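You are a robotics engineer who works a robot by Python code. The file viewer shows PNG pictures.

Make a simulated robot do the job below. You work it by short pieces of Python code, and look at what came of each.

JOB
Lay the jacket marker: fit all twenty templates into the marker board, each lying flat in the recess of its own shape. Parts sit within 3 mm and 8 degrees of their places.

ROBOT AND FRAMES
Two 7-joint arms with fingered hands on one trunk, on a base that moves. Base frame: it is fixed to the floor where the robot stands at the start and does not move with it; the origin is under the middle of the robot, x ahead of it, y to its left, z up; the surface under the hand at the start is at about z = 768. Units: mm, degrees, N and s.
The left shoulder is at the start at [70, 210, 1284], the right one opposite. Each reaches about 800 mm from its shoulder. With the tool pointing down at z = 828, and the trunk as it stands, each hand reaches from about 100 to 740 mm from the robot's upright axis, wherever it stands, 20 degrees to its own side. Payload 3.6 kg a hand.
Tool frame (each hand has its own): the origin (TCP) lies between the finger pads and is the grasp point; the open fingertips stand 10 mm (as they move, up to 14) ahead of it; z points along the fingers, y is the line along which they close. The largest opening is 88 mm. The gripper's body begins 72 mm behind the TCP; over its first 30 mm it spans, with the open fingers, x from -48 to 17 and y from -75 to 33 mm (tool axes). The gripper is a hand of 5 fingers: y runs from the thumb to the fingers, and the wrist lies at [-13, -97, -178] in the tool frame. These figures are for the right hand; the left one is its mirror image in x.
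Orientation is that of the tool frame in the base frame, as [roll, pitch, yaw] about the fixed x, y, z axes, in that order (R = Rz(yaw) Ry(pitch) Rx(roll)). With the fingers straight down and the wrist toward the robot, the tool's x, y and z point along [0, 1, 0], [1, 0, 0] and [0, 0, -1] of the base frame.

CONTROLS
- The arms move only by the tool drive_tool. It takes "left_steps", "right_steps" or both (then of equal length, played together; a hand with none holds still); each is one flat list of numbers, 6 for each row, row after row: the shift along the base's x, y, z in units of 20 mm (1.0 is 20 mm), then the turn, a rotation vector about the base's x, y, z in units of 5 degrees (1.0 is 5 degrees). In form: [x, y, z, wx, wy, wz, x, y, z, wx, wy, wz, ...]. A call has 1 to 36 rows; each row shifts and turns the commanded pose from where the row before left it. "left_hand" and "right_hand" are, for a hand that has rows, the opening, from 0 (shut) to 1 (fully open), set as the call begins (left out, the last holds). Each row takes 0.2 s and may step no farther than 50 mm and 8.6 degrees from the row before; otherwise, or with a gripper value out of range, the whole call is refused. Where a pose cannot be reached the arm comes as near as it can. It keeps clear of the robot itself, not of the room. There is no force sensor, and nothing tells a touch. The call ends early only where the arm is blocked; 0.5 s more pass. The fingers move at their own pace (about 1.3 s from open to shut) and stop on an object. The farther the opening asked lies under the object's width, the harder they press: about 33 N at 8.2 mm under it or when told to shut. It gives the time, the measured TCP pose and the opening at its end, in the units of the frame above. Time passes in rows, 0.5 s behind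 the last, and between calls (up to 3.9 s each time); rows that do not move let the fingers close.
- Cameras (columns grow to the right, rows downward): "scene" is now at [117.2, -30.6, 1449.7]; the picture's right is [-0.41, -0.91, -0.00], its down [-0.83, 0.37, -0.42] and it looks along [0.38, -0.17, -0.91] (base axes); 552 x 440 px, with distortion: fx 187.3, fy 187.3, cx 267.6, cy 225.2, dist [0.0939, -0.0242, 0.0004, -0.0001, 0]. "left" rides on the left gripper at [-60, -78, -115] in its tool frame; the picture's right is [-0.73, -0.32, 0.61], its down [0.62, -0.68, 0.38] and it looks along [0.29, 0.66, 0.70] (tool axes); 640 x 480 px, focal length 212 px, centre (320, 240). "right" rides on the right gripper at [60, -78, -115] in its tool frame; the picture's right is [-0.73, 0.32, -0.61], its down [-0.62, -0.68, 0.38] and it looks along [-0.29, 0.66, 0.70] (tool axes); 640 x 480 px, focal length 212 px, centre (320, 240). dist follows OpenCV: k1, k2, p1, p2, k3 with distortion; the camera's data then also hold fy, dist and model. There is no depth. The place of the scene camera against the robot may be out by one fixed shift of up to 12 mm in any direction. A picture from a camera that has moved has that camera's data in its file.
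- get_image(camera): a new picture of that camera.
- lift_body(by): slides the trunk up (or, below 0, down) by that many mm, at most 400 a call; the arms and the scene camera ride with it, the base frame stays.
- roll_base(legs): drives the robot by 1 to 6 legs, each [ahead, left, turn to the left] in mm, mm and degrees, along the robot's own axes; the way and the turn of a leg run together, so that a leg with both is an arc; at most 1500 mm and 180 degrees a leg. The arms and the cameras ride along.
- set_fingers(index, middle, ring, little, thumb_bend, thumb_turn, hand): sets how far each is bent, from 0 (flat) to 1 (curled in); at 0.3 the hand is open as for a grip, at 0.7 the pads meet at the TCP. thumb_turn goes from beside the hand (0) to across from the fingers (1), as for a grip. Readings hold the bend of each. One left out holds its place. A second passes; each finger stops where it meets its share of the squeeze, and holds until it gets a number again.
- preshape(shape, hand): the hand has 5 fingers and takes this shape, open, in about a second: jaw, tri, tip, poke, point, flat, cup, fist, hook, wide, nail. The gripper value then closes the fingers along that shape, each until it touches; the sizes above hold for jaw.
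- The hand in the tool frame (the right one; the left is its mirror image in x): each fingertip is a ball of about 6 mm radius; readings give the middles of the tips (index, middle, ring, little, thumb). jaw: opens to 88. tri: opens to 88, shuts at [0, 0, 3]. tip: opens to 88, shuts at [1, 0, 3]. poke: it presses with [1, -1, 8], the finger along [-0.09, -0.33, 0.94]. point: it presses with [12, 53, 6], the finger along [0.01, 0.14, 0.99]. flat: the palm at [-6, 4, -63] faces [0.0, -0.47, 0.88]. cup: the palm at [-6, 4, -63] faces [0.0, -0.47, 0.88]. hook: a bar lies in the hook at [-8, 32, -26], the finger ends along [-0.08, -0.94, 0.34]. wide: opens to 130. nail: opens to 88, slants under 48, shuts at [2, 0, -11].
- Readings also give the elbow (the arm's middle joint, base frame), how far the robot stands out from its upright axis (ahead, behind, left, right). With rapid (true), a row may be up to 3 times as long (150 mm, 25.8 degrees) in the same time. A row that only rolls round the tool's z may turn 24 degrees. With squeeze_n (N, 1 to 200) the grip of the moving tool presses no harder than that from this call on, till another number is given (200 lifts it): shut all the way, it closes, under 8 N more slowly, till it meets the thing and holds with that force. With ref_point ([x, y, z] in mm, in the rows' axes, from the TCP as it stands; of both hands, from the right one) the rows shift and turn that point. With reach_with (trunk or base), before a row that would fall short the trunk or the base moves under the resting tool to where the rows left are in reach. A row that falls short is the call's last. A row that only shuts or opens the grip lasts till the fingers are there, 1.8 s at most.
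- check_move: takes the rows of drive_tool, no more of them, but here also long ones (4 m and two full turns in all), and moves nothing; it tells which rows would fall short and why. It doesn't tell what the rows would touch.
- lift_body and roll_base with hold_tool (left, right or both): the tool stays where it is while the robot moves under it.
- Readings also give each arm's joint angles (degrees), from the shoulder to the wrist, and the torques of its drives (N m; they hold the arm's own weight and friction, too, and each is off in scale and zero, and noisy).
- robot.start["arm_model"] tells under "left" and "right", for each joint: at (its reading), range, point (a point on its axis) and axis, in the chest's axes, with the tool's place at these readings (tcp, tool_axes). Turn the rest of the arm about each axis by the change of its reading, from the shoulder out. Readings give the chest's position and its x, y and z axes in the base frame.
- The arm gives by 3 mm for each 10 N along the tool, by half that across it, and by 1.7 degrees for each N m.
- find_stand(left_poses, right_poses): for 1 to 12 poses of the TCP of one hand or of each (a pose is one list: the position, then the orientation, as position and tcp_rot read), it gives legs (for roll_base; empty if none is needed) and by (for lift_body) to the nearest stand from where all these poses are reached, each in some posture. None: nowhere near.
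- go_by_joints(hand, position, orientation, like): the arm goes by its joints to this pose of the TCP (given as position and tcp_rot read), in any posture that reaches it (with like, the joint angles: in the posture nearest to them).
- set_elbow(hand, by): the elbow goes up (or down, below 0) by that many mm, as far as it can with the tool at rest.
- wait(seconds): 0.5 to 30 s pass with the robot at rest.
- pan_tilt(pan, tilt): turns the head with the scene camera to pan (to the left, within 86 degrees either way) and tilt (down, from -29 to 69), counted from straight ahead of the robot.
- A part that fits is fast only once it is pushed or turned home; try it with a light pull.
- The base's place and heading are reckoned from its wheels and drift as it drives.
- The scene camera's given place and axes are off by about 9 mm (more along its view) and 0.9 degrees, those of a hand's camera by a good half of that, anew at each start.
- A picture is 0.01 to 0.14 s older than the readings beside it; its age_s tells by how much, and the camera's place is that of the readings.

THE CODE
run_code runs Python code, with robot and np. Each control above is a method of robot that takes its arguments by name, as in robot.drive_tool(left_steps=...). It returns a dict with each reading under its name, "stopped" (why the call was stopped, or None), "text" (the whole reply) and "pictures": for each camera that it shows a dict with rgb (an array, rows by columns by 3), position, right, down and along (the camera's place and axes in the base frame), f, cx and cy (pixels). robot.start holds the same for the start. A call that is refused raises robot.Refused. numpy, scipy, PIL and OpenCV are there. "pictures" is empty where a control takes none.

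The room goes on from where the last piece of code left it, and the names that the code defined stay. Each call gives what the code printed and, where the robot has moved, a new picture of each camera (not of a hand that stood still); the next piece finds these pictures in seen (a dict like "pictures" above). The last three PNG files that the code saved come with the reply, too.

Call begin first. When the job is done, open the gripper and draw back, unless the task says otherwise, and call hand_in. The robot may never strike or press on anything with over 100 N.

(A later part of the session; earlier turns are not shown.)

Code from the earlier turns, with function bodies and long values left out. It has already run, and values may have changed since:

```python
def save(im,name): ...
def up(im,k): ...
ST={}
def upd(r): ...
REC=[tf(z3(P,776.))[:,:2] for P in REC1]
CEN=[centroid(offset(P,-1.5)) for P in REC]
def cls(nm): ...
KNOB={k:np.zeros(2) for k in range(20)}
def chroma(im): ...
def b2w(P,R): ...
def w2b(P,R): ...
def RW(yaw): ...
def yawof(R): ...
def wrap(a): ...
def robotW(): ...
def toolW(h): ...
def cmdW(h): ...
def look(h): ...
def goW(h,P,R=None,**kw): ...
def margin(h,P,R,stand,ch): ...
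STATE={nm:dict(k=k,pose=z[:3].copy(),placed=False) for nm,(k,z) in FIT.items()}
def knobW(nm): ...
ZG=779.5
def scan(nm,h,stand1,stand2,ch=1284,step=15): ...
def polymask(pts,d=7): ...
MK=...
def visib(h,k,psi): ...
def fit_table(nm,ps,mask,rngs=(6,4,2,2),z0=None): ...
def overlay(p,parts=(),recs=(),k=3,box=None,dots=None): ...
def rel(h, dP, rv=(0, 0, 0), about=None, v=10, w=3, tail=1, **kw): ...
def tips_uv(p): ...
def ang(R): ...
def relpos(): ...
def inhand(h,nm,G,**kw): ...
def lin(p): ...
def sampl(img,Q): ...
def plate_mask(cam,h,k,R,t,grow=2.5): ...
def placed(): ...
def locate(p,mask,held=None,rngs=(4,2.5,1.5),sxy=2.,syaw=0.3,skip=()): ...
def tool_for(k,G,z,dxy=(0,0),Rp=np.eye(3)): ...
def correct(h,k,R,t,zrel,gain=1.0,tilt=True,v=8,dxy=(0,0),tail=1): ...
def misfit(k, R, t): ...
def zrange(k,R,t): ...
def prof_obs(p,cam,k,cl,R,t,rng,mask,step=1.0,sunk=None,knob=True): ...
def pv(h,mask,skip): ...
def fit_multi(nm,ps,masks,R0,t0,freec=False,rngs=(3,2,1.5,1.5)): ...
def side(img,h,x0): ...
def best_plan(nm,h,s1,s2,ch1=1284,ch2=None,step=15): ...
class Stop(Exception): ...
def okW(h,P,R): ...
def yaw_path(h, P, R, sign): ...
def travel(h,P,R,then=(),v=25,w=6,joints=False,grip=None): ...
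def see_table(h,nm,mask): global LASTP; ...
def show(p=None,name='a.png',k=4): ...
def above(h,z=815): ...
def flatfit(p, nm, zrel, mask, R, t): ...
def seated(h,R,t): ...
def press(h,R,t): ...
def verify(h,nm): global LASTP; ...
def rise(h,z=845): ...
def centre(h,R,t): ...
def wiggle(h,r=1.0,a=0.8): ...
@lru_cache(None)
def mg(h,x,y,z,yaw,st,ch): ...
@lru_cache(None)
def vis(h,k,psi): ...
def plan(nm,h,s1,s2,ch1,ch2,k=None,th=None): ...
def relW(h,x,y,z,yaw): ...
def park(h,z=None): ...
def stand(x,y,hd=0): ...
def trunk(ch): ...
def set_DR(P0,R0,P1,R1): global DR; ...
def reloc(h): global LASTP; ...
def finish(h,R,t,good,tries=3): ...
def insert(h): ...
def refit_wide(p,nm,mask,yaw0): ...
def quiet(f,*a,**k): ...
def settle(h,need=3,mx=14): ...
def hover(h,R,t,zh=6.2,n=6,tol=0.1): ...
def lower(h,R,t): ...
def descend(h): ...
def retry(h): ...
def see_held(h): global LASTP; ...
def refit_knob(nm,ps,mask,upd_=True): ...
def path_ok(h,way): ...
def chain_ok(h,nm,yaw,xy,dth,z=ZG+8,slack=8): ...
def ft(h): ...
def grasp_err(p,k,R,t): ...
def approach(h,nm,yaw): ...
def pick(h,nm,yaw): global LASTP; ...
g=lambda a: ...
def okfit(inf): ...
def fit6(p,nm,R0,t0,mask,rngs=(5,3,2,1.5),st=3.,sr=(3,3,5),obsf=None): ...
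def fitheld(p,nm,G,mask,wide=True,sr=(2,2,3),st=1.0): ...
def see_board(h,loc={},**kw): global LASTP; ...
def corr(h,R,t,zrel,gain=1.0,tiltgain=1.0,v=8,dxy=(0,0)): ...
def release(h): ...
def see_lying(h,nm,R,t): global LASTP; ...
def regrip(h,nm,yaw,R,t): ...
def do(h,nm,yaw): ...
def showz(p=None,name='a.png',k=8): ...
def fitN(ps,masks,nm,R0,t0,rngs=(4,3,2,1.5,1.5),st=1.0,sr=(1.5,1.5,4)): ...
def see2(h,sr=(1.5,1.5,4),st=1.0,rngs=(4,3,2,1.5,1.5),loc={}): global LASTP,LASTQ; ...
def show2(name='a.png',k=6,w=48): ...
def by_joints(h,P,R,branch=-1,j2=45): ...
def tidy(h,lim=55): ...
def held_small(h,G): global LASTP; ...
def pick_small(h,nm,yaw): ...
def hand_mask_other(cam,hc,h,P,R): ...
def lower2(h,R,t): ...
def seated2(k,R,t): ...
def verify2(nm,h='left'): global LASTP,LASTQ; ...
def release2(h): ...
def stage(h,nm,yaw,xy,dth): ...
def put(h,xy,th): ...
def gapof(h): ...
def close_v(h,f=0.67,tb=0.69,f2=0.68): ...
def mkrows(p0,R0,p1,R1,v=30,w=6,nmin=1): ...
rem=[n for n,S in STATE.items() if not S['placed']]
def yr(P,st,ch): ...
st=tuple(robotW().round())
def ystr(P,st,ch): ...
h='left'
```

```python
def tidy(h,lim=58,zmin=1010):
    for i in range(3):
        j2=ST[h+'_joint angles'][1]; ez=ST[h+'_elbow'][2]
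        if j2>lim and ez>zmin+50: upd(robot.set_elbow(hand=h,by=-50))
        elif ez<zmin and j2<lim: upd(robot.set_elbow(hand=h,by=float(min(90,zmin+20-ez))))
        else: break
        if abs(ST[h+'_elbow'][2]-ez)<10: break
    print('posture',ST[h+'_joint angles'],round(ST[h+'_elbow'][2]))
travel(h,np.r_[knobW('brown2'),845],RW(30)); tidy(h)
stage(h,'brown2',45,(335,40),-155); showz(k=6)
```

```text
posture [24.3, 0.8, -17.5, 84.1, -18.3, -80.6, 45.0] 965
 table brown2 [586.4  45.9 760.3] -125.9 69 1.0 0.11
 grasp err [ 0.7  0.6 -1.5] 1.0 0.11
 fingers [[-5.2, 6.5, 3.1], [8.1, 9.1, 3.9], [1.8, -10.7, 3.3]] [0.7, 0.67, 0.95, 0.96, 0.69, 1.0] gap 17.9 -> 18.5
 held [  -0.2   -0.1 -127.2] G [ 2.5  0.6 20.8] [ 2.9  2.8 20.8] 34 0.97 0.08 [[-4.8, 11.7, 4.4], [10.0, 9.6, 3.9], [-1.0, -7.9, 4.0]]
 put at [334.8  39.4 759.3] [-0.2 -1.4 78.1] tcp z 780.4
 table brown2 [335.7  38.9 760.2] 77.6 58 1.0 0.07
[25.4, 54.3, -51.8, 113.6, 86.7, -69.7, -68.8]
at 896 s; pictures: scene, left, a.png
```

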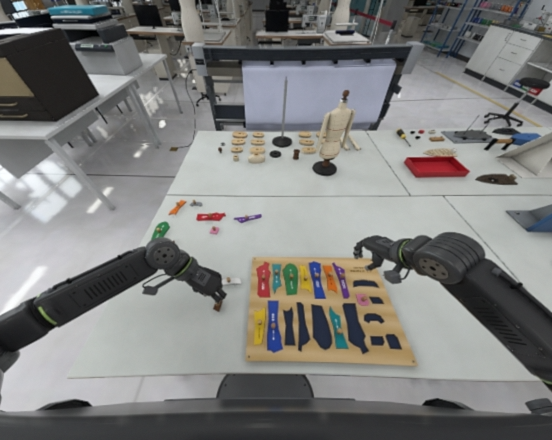

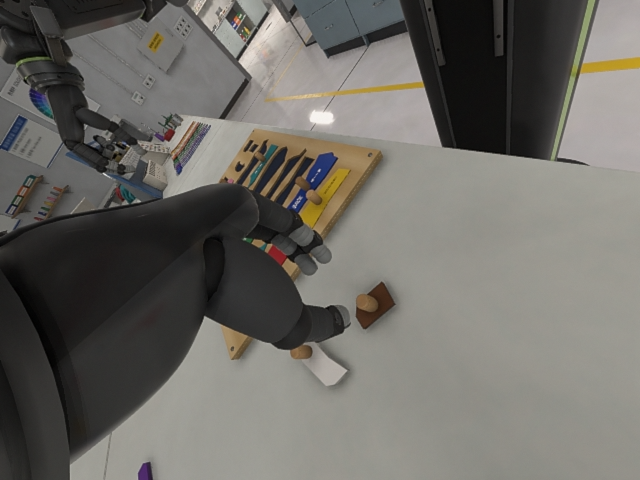

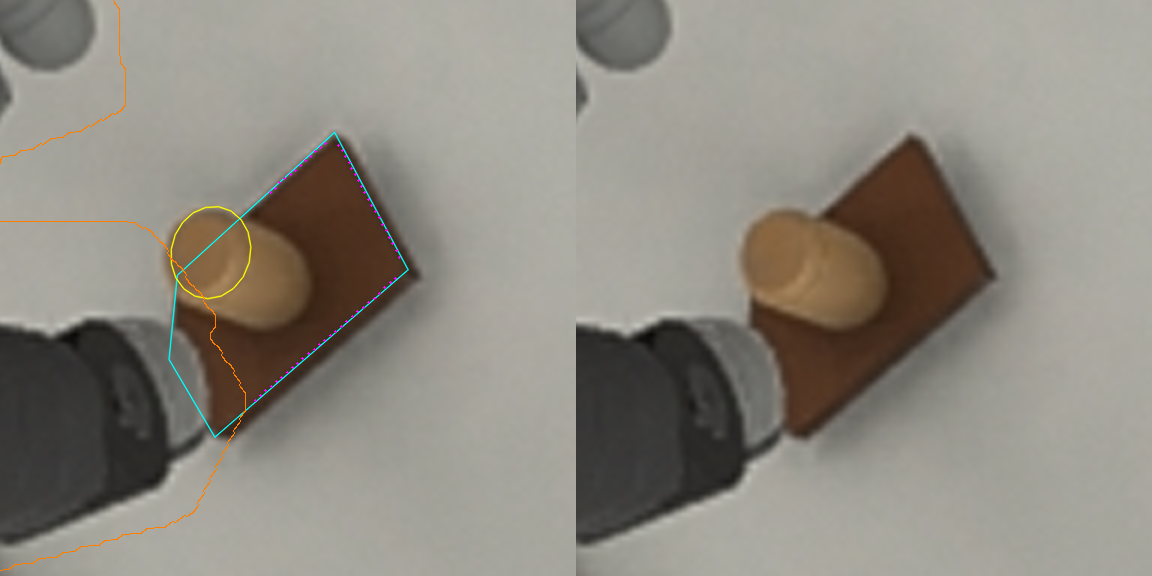

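```python
travel(h,[560,100,850],RW(-30)); tidy(h); stage(h,'pinkF',-20,(490,40),60); im=showz(name=None,k=4)
travel(h,[540,220,850],RW(-30)); tidy(h); stage(h,'brown1',-45,(485,120),95); save(np.vstack([im,showz(name=None,k=4)]),'a.png')
```

```text
posture [32.9, 40.7, -41.5, 88.3, 52.1, -54.4, -2.7] 1042
 table pinkF [647.8 114.2 760.4] -10.9 84 1.0 0.1
 grasp err [0.1 0.4 0.1] 0.97 0.14
 fingers [[-5.1, 6.1, 3.1], [10.7, 7.9, 2.8], [2.5, -10.9, 3.2]] [0.7, 0.68, 0.95, 0.96, 0.68, 1.0] gap 18.8 -> 17.9
 held [  0.2  -0.4 -17.5] G [ 2.3 -0.5 19.2] [ 5.1  0.2 19.2] 56 0.85 0.27 [[-5.1, 6.1, 3.1], [10.7, 7.9, 2.8], [2.5, -10.9, 3.2]]
 put at [492.   39.4 760.1] [ 1.  -1.2 48.1] tcp z 778.5
 table pinkF [491.9  38.7 760.2] 45.6 75 1.0 0.07
[89.3, 23.4, -129.1, 102.0, 50.3, -78.3, 140.6]
posture [29.0, 53.7, -36.9, 84.2, 70.7, -49.6, -19.8] 1070
 table brown1 [566.7 271.  760.3] -64.4 60 1.0 0.13
 grasp err [ 0.5 -0.7  0.6] 1.0 0.12
 fingers [[-5.7, 7.8, 4.0], [9.7, 9.1, 4.5], [1.1, -10.0, 2.7]] [0.68, 0.67, 0.95, 0.96, 0.69, 1.0] gap 18.5 -> 18.4
 held [  0.    0.2 -66.2] G [ 1.3  0.5 18.7] [ 3.3  2.4 18.8] 30 0.97 0.26 [[-5.6, 9.6, 4.6], [8.1, 11.5, 4.3], [-0.1, -7.9, 2.8]]
 put at [485.5 118.4 759.9] [ 0.1  0.4 29. ] tcp z 778.5
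 table brown1 [486.  117.8 760.3] 27.3 53 1.0 0.11
[87.1, 37.3, -126.0, 105.7, 45.3, -79.6, 137.4]
at 960 s; pictures: scene, left, a.png
```

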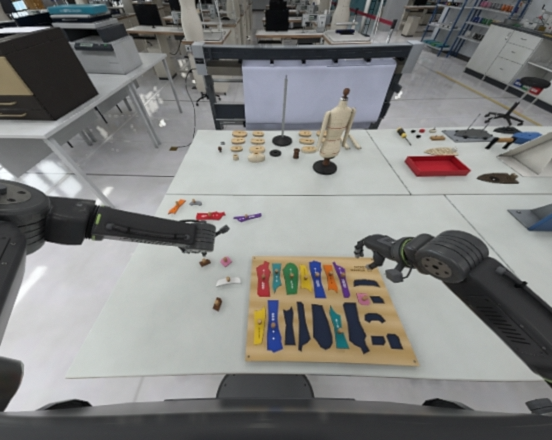

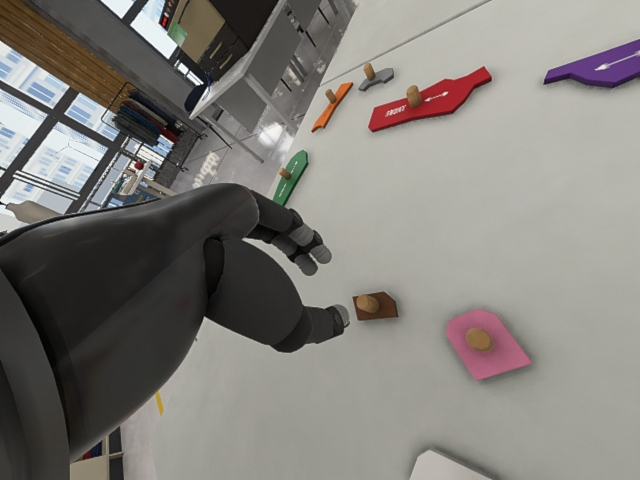

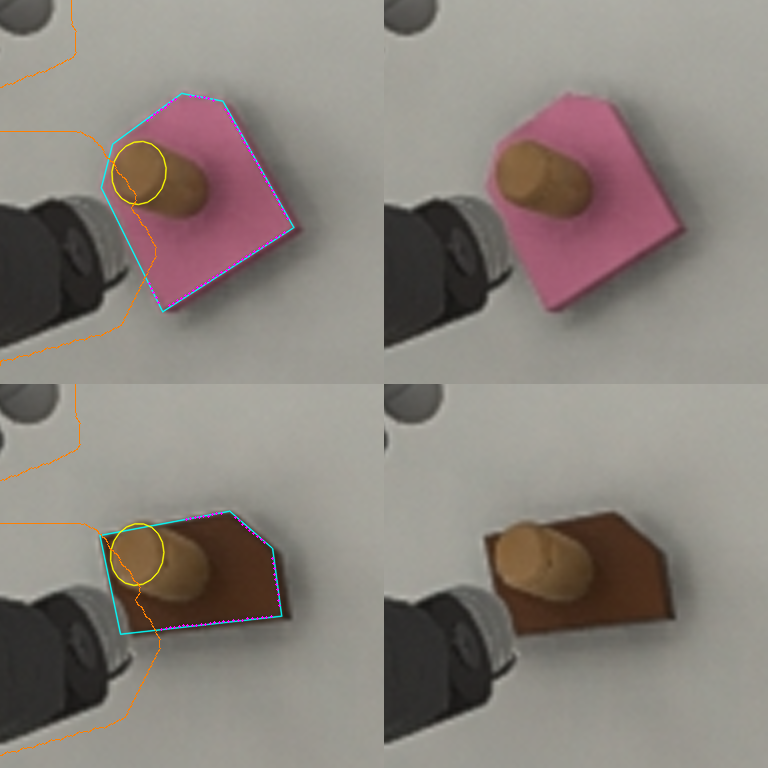

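```python
import inspect
print({k:v for k,v in ST.items() if k not in('pictures','text')})
print(robotW(),toolW('left')[0],toolW('right')[0])
for k in (9,10,11,13,14,16,17,18,19): print(k,np.ptp(REC[k],axis=0).round(),KNOB[k].round(1))
```

```text
{'stopped': None, 'time': 960.0, 'left_position': [494.3, -55.7, 846.0], 'left_tcp_rot': [179.9, 0.1, 122.5], 'left_gripper_width': 29.5, 'left_shape': 'tri', 'left_bend': [0.57, 0.57, 0.95, 0.96, 0.56, 1.0], 'left_fingertips': [[-7.1, 21.0, 2.5], [7.3, 20.2, 4.0], [21.1, -5.7, -47.0], [29.5, -6.1, -52.2], [0.7, -20.9, 2.0]], 'left_joint angles': [87.1, 37.3, -126.0, 105.7, 45.3, -79.6, 137.4], 'left_joint torques': [13.05, 2.83, 5.33, 0.16, -0.33, -0.23, 0.03], 'left_elbow': [387.6, 138.2, 1198.2], 'right_position': [246.9, -506.3, 944.3], 'right_tcp_rot': [180.0, 0.2, 89.9], 'right_gripper_width': 20.3, 'right_shape': 'tri', 'right_bend': [0.59, 0.59, 0.95, 0.97, 0.61, 1.0], 'right_fingertips': [[7.1, 17.8, 4.1], [-8.3, 18.3, 3.2], [-20.4, -5.5, -45.6], [-31.1, -6.3, -51.7], [-0.2, -18.2, 2.5]], 'right_joint angles': [-10.6, 57.2, 2.3, 134.4, 48.4, -69.9, 18.0], 'right_joint torques': [5.69, 7.91, 4.12, 2.47, -0.07, 0.42, 0.03], 'right_elbow': [-131.9, -578.1, 1061.5], 'trunk travel left (down, up)': [-766.0, 174.0], 'robot x, y, heading': [-47.5, -112.4, -18.8], 'stands out': [531.0, 267.0, 453.0, 548.0], 'chest position': [-43.2, -113.8, 1229.1], 'chest axes': [[0.9464, -0.3231, -0.0021], [0.3231, 0.9464, 0.0005], [0.0018, -0.0012, 1.0]], 'head pan, tilt': [0.1, 50.0], 'taken': '', "left joints allow a turn about the tool's z of": [90.0, -70.0], "right joints allow a turn about the tool's z of": [40.0, -170.0], 'left hand out of reach, approached as far as the arm can': 'row 1', 'right hand out of reach, approached as far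 as the arm can': 'row 1'}
[  -4.45496954 -122.01147341    1.05154537] [485.8944901  115.30590361 846.        ] [ 406.21273067 -392.53062246  944.3       ]
9 [107.  35.] [-8.9  1.2]
10 [134.  40.] [-7.3 -0.7]
11 [122.  58.] [-0.2  0. ]
13 [136.  55.] [-0.3  0. ]
14 [30. 90.] [ 2.3 -0. ]
16 [24. 42.] [0.2 0.6]
17 [30. 64.] [3.  7.7]
18 [24. 41.] [-0.2  0.6]
19 [38. 35.] [0.4 0. ]
at 960 s; pictures: none, as the robot has not moved
```

```python
r=robot.get_image(camera='scene'); im=r['pictures']['scene']['rgb']
save(up(im,2),'a.png')
```

```text
at 960 s; pictures: a.png
```

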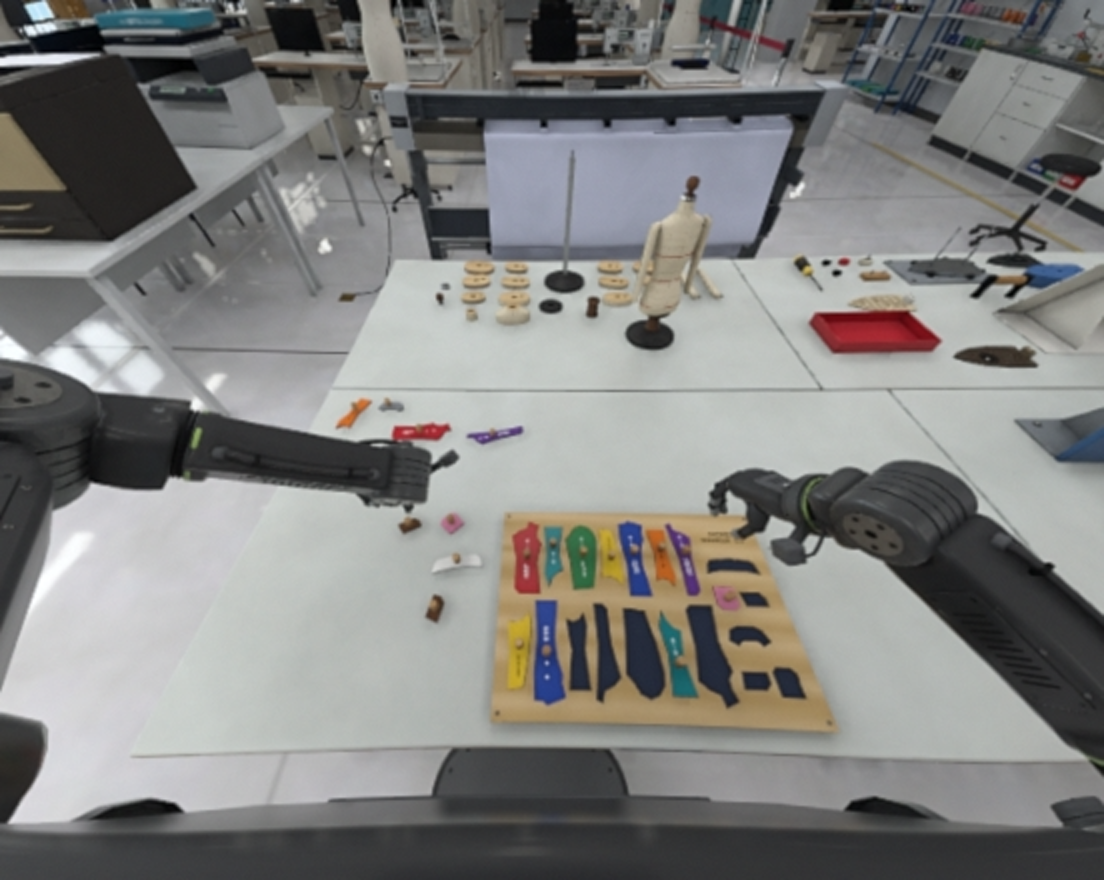

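```python
P,R=cmdW('left'); travel('left',[480,150,965],RW(10),v=30,w=8)
tidy('left')
P,R=cmdW('right'); goW('right',P+[0,0,40],R,v=20)
print(ST['left_joint angles'],ST['left_elbow'],ST['right_joint angles'],ST['right_elbow'])
stand(0,40,-35)
trunk(1140)
print(toolW('left')[0],toolW('right')[0],ST['left_elbow'],ST['right_elbow'])
```

```text
posture [37.4, 61.2, -45.5, 123.8, 36.6, -80.4, 60.9] 1114
[37.5, 61.1, -45.6, 123.9, 36.6, -80.6, 60.9] [284.2, 270.6, 1110.1] [-7.9, 67.2, 2.4, 137.0, 54.7, -68.4, 25.2] [-126.5, -604.4, 1109.0]
stand [  0.8  42.7 -34.9]
chest 1140.1
[553.7571116  -22.00886108 876.5       ] [ 172.71887039 -413.67813322  893.1       ] [506.6, 156.2, 1021.9] [-341.4, -312.5, 1022.5]
at 972 s; pictures: scene, right, left
```

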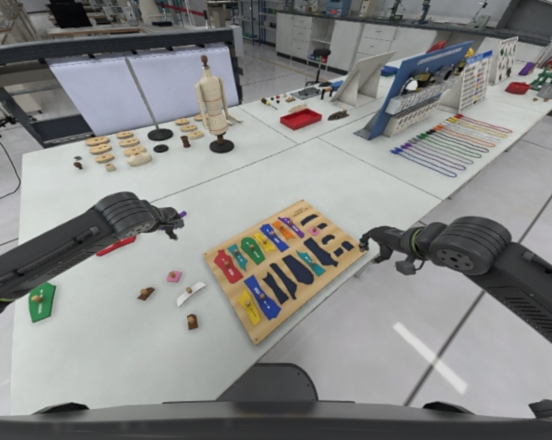

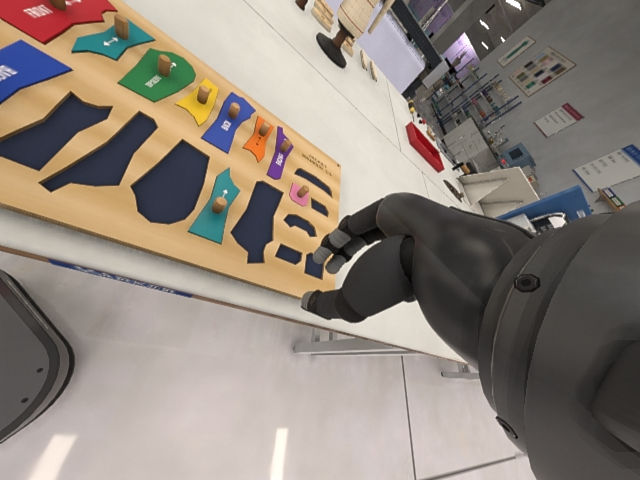

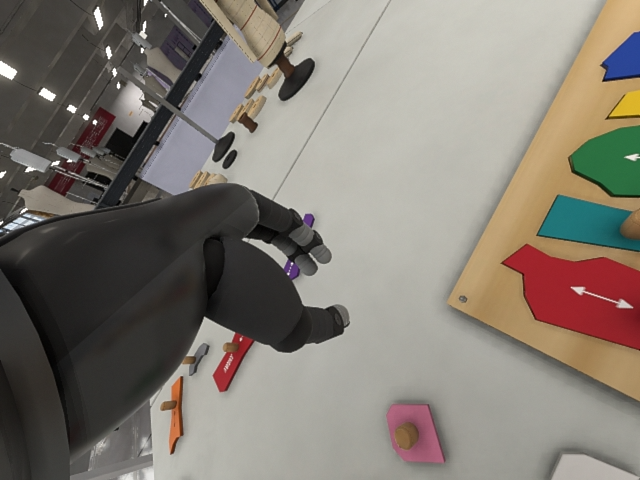

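```python
travel('left',[470,-60,890],RW(-50),v=30,w=8); reloc('left')
print(ST['left_joint angles'],ST['left_elbow'])
st=tuple(robotW().round()); ch=round(ST['chest position'][2])
print(' '*22,''.join(('|' if y%60==0 else ' ') for y in range(-120,121,10)))
for nm in ['purpleL','redF','greenF','orangeL','grey']: print(f'{nm:10s}{STATE[nm]["pose"][2]:8.0f}    ',ystr(knobW(nm),st,ch))
for P in [(570,-220),(580,-130),(570,-60),(580,30),(570,90),(580,170),(500,230),(400,200),(400,130),(330,180)]: print(f'{str(P):22s}',ystr(P,st,ch))
```

```text
reloc 907 0.99 0.17
drift fix [-1.6 -6.   0. ] -0.6 DR [ 1.07 -1.23 -0.75]
[44.8, 61.5, -55.0, 134.1, 42.7, -75.1, 51.3] [515.6, 142.9, 1032.5]
                       |     |     |     |     |
purpleL        286     ...################......
redF            95     ....##################...
greenF         177     ...######################
orangeL        164     ..........#########......
grey            -2     ..........########.......
(570, -220)            ###############..........
(580, -130)            ################.........
(570, -60)             ###############..........
(580, 30)              ##############...........
(570, 90)              ###############.........#
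(580, 170)             ################.....####
(500, 230)             #########################
(400, 200)             #######....._............
(400, 130)             #####......._............
(330, 180)             ##.........._............
at 974 s; pictures: scene, left
```

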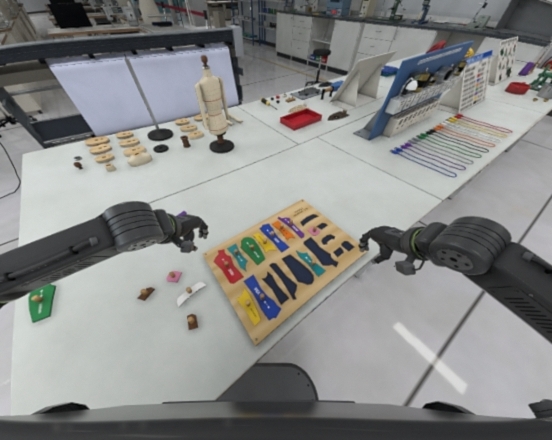

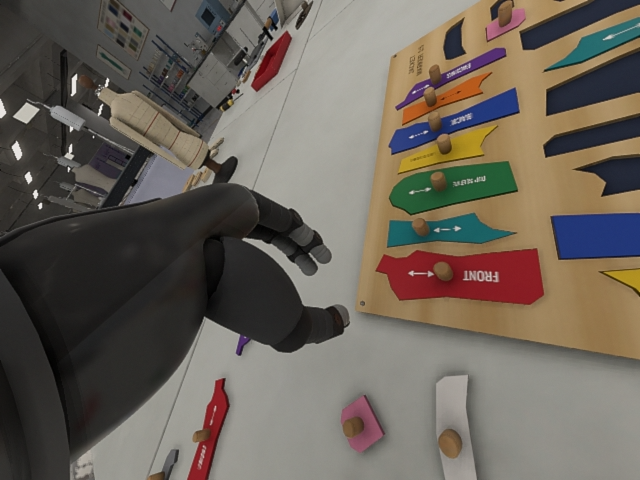

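```python
for st2 in [(-45,-100,0),(-45,-160,0),(-45,-220,0),(-20,-160,0)]:
  for ch2 in (1230,1270):
    o=[]
    for k,xy in[(11,(500,230)),(9,(585,120)),(13,(585,-60))]:
        o.append([round(mg('left',*xy,ZG,y,st2,ch2)) for y in(-20,0,20)]+[round(mg('left',*CEN[k].round(),ZG+8,y,st2,ch2)) for y in(-135,-120,-105)])
    o.append([round(mg('right',585,-240,ZG,y,st2,ch2)) for y in(30,46,60)]+[round(mg('right',*CEN[10].round(),ZG+8,y,st2,ch2)) for y in(105,120,135)])
    print(st2,ch2,o)
```

```text
(-45, -100, 0) 1230 [[55, 50, 37, 14, 19, 23], [36, 41, 35, 30, 35, 39], [30, 30, 23, -1, -1, -1], [33, 24, 9, 35, 35, 29]]
(-45, -100, 0) 1270 [[47, 53, 40, 11, 16, 21], [25, 31, 30, 29, 34, 38], [17, 17, 6, -1, -1, -1], [21, 7, -1, 41, 37, 30]]
(-45, -160, 0) 1230 [[47, 54, 42, 25, 30, 34], [32, 39, 39, 32, 37, 41], [35, 37, 30, 3, 10, 14], [31, 22, 8, 35, 35, 33]]
(-45, -160, 0) 1270 [[38, 46, 47, 23, 28, 32], [19, 28, 29, 33, 37, 44], [24, 26, 21, -1, 6, 11], [18, 4, -1, 43, 37, 34]]
(-45, -220, 0) 1230 [[35, 45, 49, 32, 39, 40], [23, 33, 36, 33, 35, 37], [37, 41, 31, 17, 22, 26], [25, 16, -1, 38, 35, 32]]
(-45, -220, 0) 1270 [[23, 35, 41, 31, 37, 42], [5, 21, 25, 34, 37, 44], [26, 30, 28, 14, 20, 24], [9, -1, -1, 45, 37, 33]]
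(-20, -160, 0) 1230 [[54, 53, 41, 26, 31, 34], [42, 48, 36, 34, 37, 37], [45, 37, 26, 6, 11, 15], [41, 35, 25, 31, 35, 32]]
(-20, -160, 0) 1270 [[45, 53, 45, 25, 30, 33], [32, 38, 40, 35, 37, 44], [35, 37, 31, 2, 8, 13], [31, 23, 10, 38, 39, 33]]
at 974 s; pictures: none, as the robot has not moved
```

```python
stage('left','purpleL',-29,(585,-250),-16); show()
```

```text
table purpleL [721.6 -26.2 760.3] -74.2 223 1.0 0.1
 grasp err [-0.  -0.5 -1. ] 0.99 0.09
 fingers [[-5.7, 7.5, 2.6], [7.8, 10.5, 3.0], [2.1, -9.2, 2.0]] [0.68, 0.66, 0.95, 0.96, 0.67, 1.0] gap 18.2 -> 18.2
 held: tilt [ 0.7  6.8 -8.3] G [-3.   5.8 20.3] [-3.3  3.8 19.5] 202 0.91 0.15 [[-6.0, 5.8, 3.0], [8.4, 7.6, 3.2], [1.4, -11.1, 1.7]]
 put at [ 585.3 -252.3  760.4] [ -0.3   0.2 -89.6] tcp z 779.0
 table purpleL [ 585.4 -252.3  760.4] -89.9 213 1.0 0.11
[58.8, 24.6, -62.2, 80.4, 32.6, -71.9, 48.5]
at 1002 s; pictures: scene, left, a.png
```

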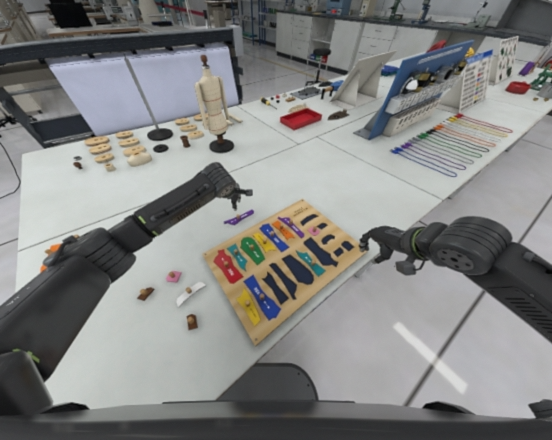

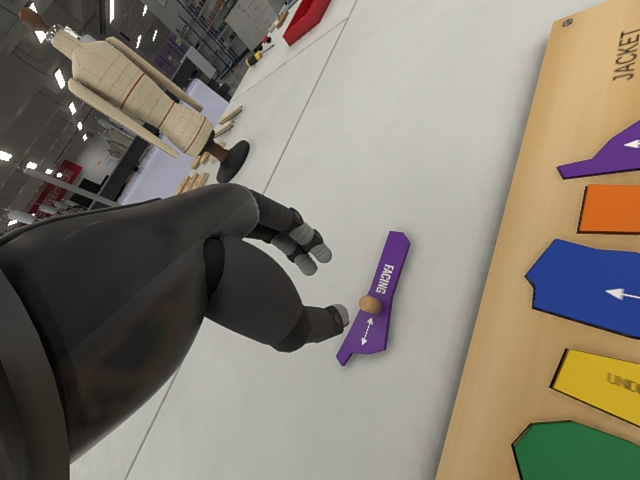

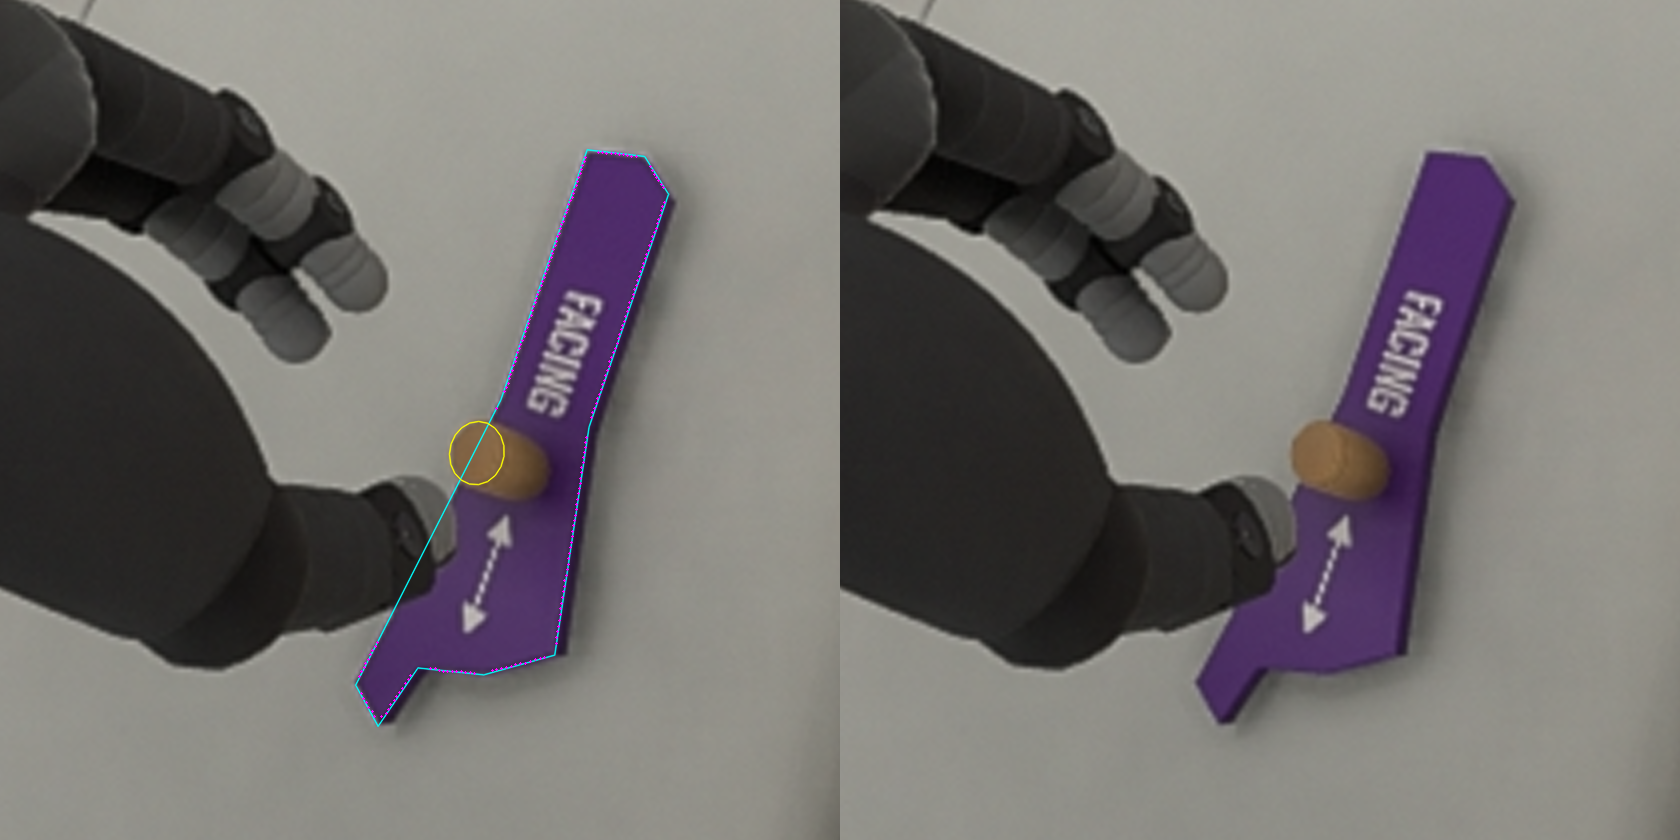

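```python
stage('left','redF',-25,(585,-90),10); show()
```

```text
table redF [727.2 151.4 760.3] 94.7 238 1.0 0.09
 grasp err [ 0.5  0.3 -0.7] 0.99 0.08
 fingers [[-5.5, 8.4, 2.5], [10.4, 10.2, 2.8], [1.4, -9.2, 2.8]] [0.69, 0.66, 0.95, 0.96, 0.69, 1.0] gap 16.6 -> 18.5
 held: tilt [-0.3  2.6 -8.9] G [ 2.8  0.2 20. ] [ 3.8  1.2 19. ] 223 0.97 0.16 [[-6.8, 6.8, 4.0], [10.2, 9.6, 3.1], [1.3, -8.8, 1.8]]
 put at [585.9 -89.8 760. ] [  0.1   0.2 105.2] tcp z 779.4
 table redF [586.1 -90.  760.3] 105.2 232 1.0 0.09
[89.0, 47.4, -109.4, 107.0, 44.3, -75.4, 102.3]
at 1030 s; pictures: scene, left, a.png
```

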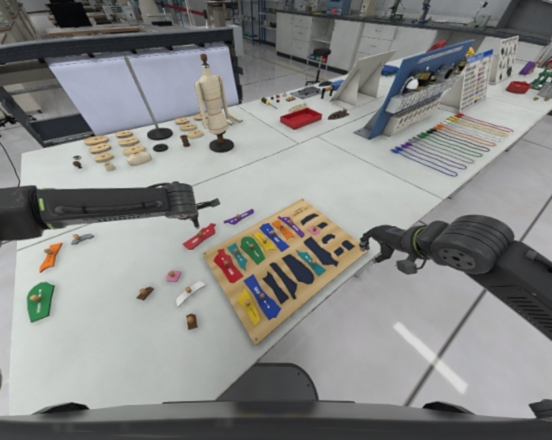

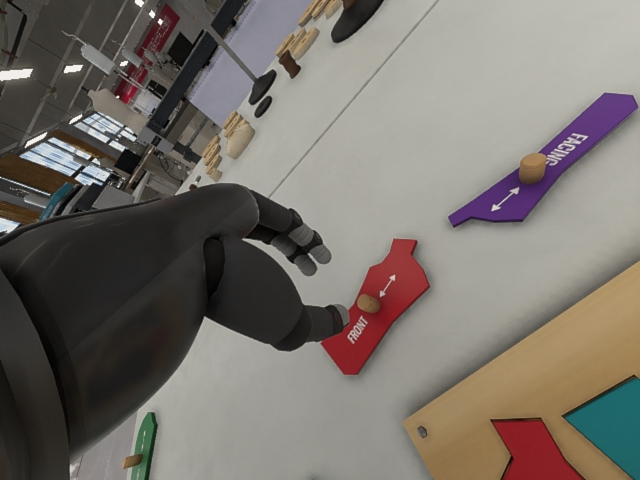

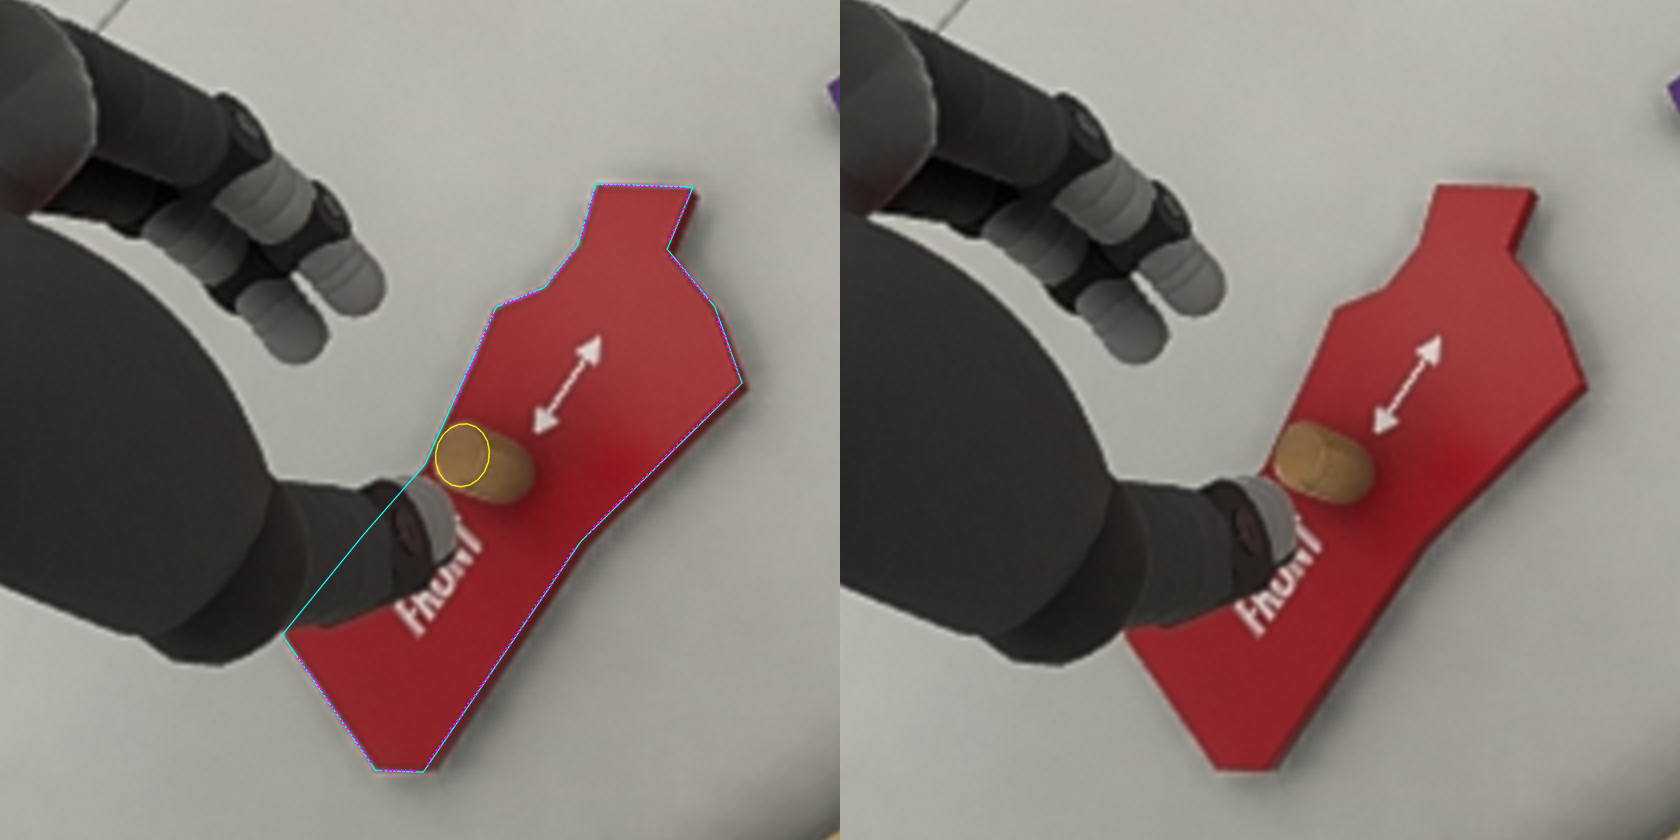

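```python
mk=MK['left','open']; ims=[]; PS={'grey':[],'orangeL':[]}
for nm,yaw,z in[('grey',0,835),('grey',30,815),('orangeL',35,835),('orangeL',5,815)]:
    travel('left',np.r_[knobW(nm)-[8,8],z],RW(yaw)); p,R,t,inf=see_table('left',nm,mk); PS[nm].append(p)
for nm in PS:
    refit_knob(nm,PS[nm],mk)
save(np.vstack([np.hstack([show(p,None,k=2) for p in PS[nm]]) for nm in PS]),'a.png')
print(ST['left_joint angles'])
```

```text
table grey [811.7 235.9 760.4] -1.1 80 0.97 0.22
 table grey [811.2 236.5 760.4] -1.4 71 0.94 0.19
 table orangeL [786.7 319.1 760.4] 163.3 174 1.0 0.12
 table orangeL [786.2 318.3 760.3] 163.3 169 1.0 0.12
 knob grey [3.  7.7] -> [2.7 8.4] 29.9
 knob orangeL [-8.9  1.2] -> [-8.2 -0.1] 29.2
[75.9, 77.3, -105.1, 60.2, 77.2, -30.6, 39.2]
at 1040 s; pictures: scene, left, a.png
```

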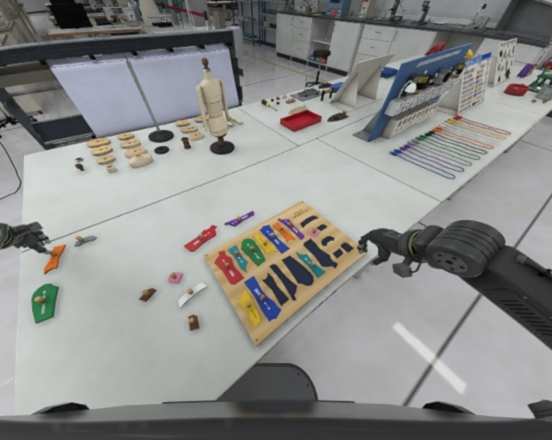

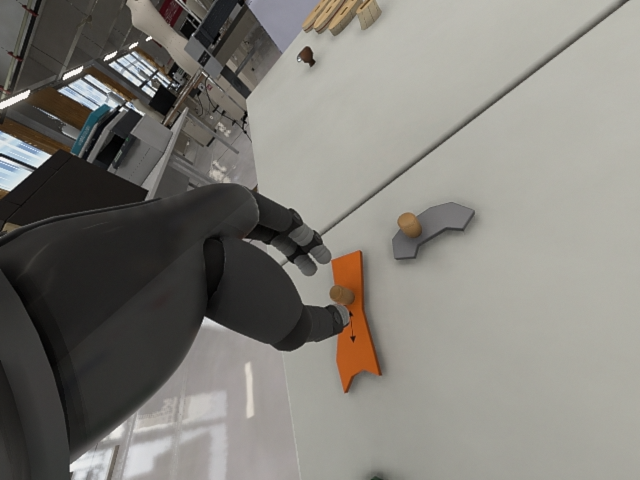

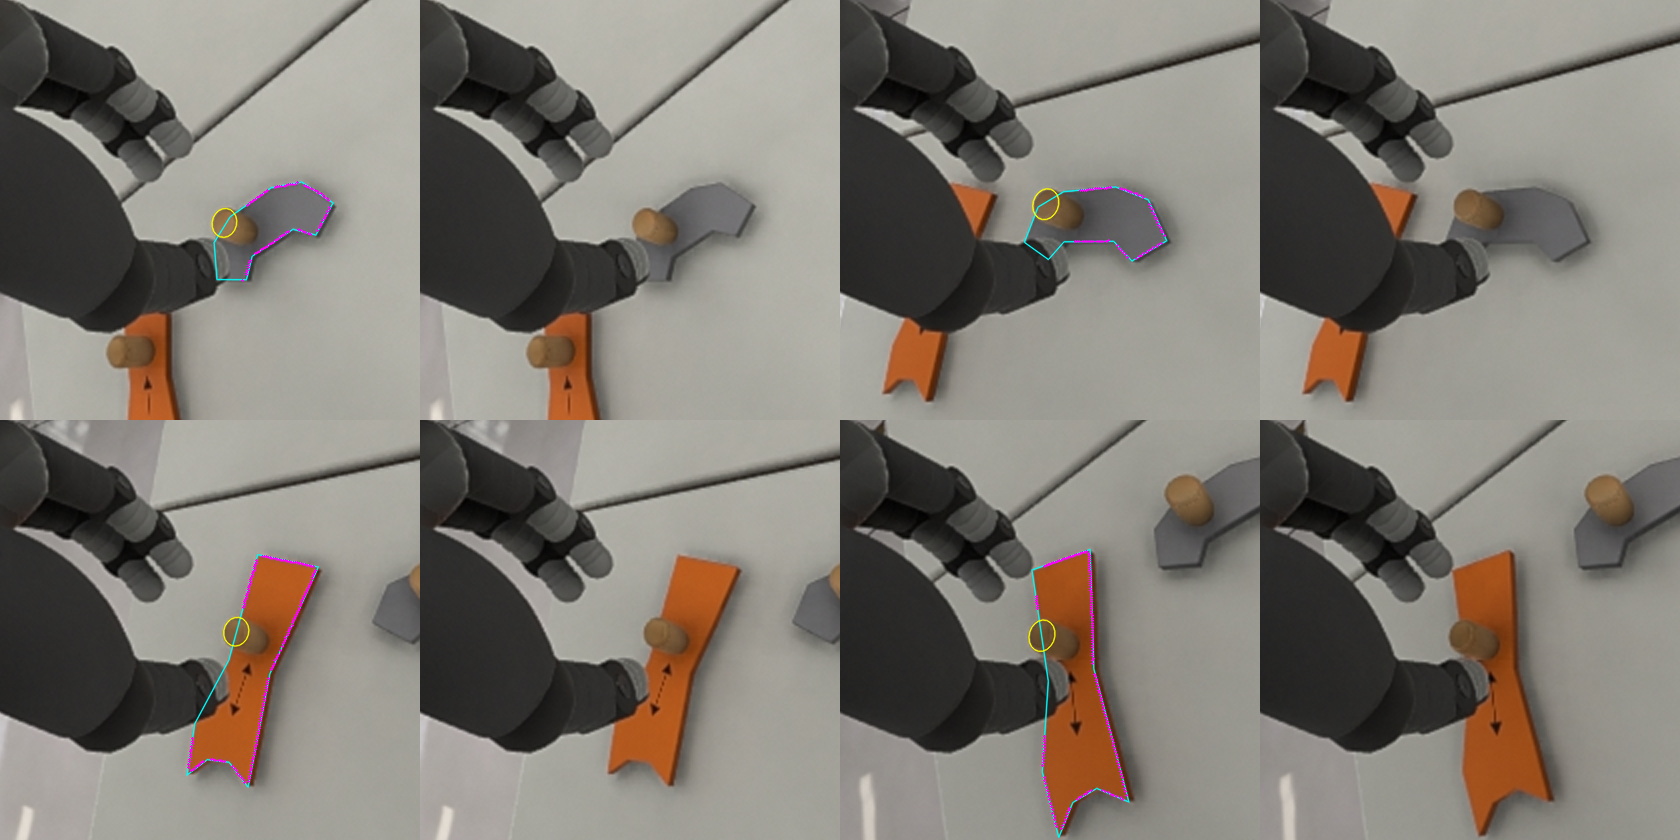

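```python
rise('left'); tidy('left',zmin=960)
stage('left','grey',-3,(590,25),10); showz(k=6)
```

```text
posture [20.7, 50.5, 17.7, 64.5, 30.9, -67.5, 9.8] 975
 table grey [810.6 237.  760.6] -0.8 92 0.98 0.21
 grasp err [ 0.4 -0.3 -0.5] 0.98 0.14
 fingers [[-4.6, 12.2, 4.3], [10.6, 11.2, 4.0], [0.2, -7.0, 3.4]] [0.63, 0.65, 0.95, 0.96, 0.7, 1.0] gap 18.9 -> 18.7
 held [-0.4  0.2 -7.7] G [-6.8 -2.1 19.8] [-5.8 -0.9 19.7] 52 0.78 0.22 [[-4.6, 9.6, 2.8], [9.9, 9.2, 2.4], [0.3, -8.8, 1.7]]
 put at [590.3  22.8 759.9] [-0.4  2.4  9. ] tcp z 779.6
 table grey [589.4  23.4 760.5] 5.2 83 0.96 0.14
[91.9, 63.2, -116.0, 116.5, 43.2, -80.6, 114.4]
at 1070 s; pictures: scene, left, a.png
```

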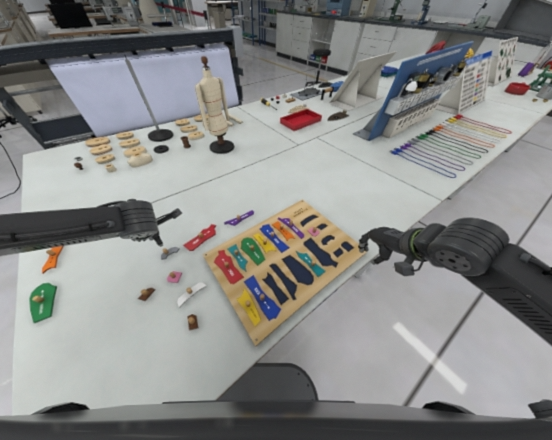

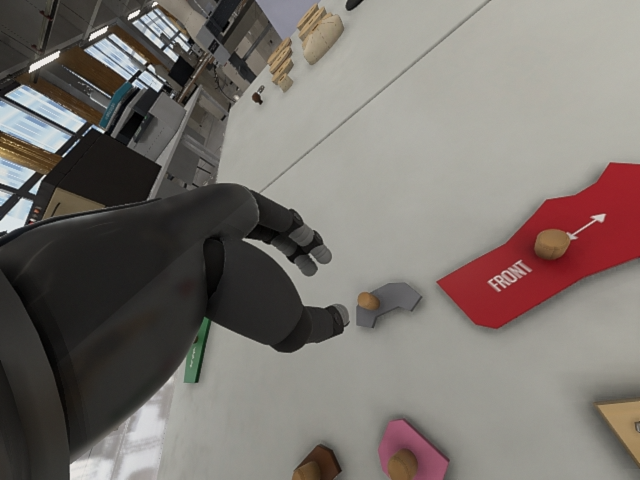

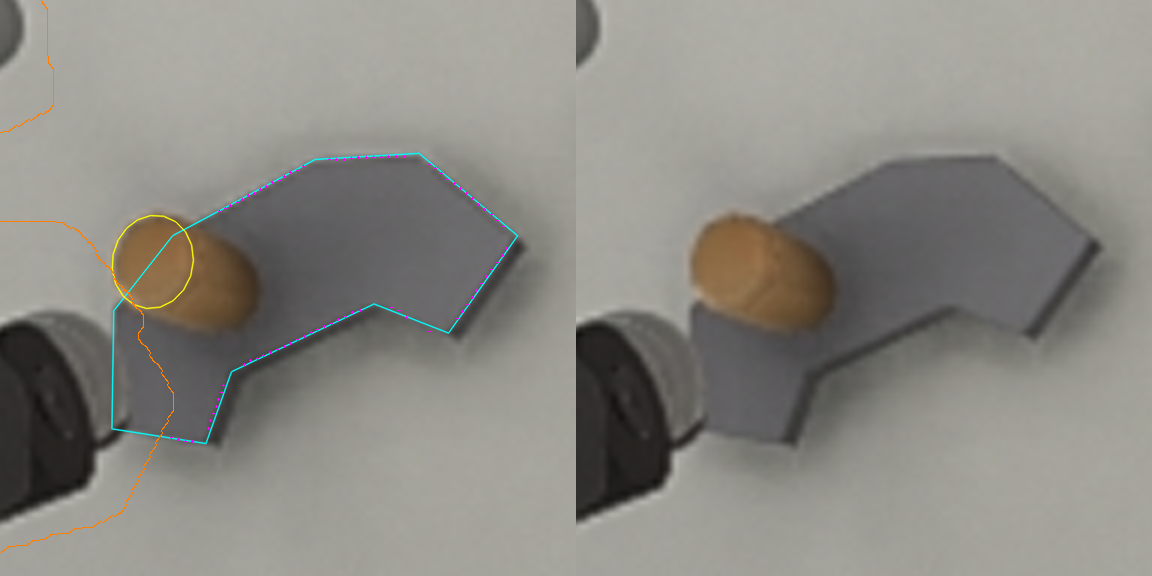

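```python
tidy('left',zmin=960)
stage('left','orangeL',36,(590,140),-45); show()
```

```text
posture [91.9, 63.2, -115.9, 116.5, 43.3, -80.6, 114.4] 1135
 table orangeL [786.2 318.9 760.4] 163.3 185 1.0 0.1
 grasp err [ 0.1  0.7 -0.9] 0.99 0.12
 fingers [[-5.0, 8.8, 4.0], [10.1, 8.9, 4.0], [0.9, -9.1, 1.9]] [0.66, 0.67, 0.95, 0.96, 0.68, 1.0] gap 18.5 -> 18.0
 held: tilt [-3.3  0.8 -0.8] G [ 9.1 -4.6 20.2] [ 8.9 -3.2 19.6] 163 0.99 0.14 [[-5.0, 8.8, 4.0], [10.1, 8.9, 4.0], [0.9, -9.1, 1.9]]
 put at [590.1 140.7 759.8] [  1.6   0.1 117.6] tcp z 779.1
 table orangeL [590.9 140.7 760.2] 116.9 184 1.0 0.12
[78.2, 90.0, -102.9, 123.2, 36.1, -57.7, 81.7]
at 1100 s; pictures: scene, left, a.png
```

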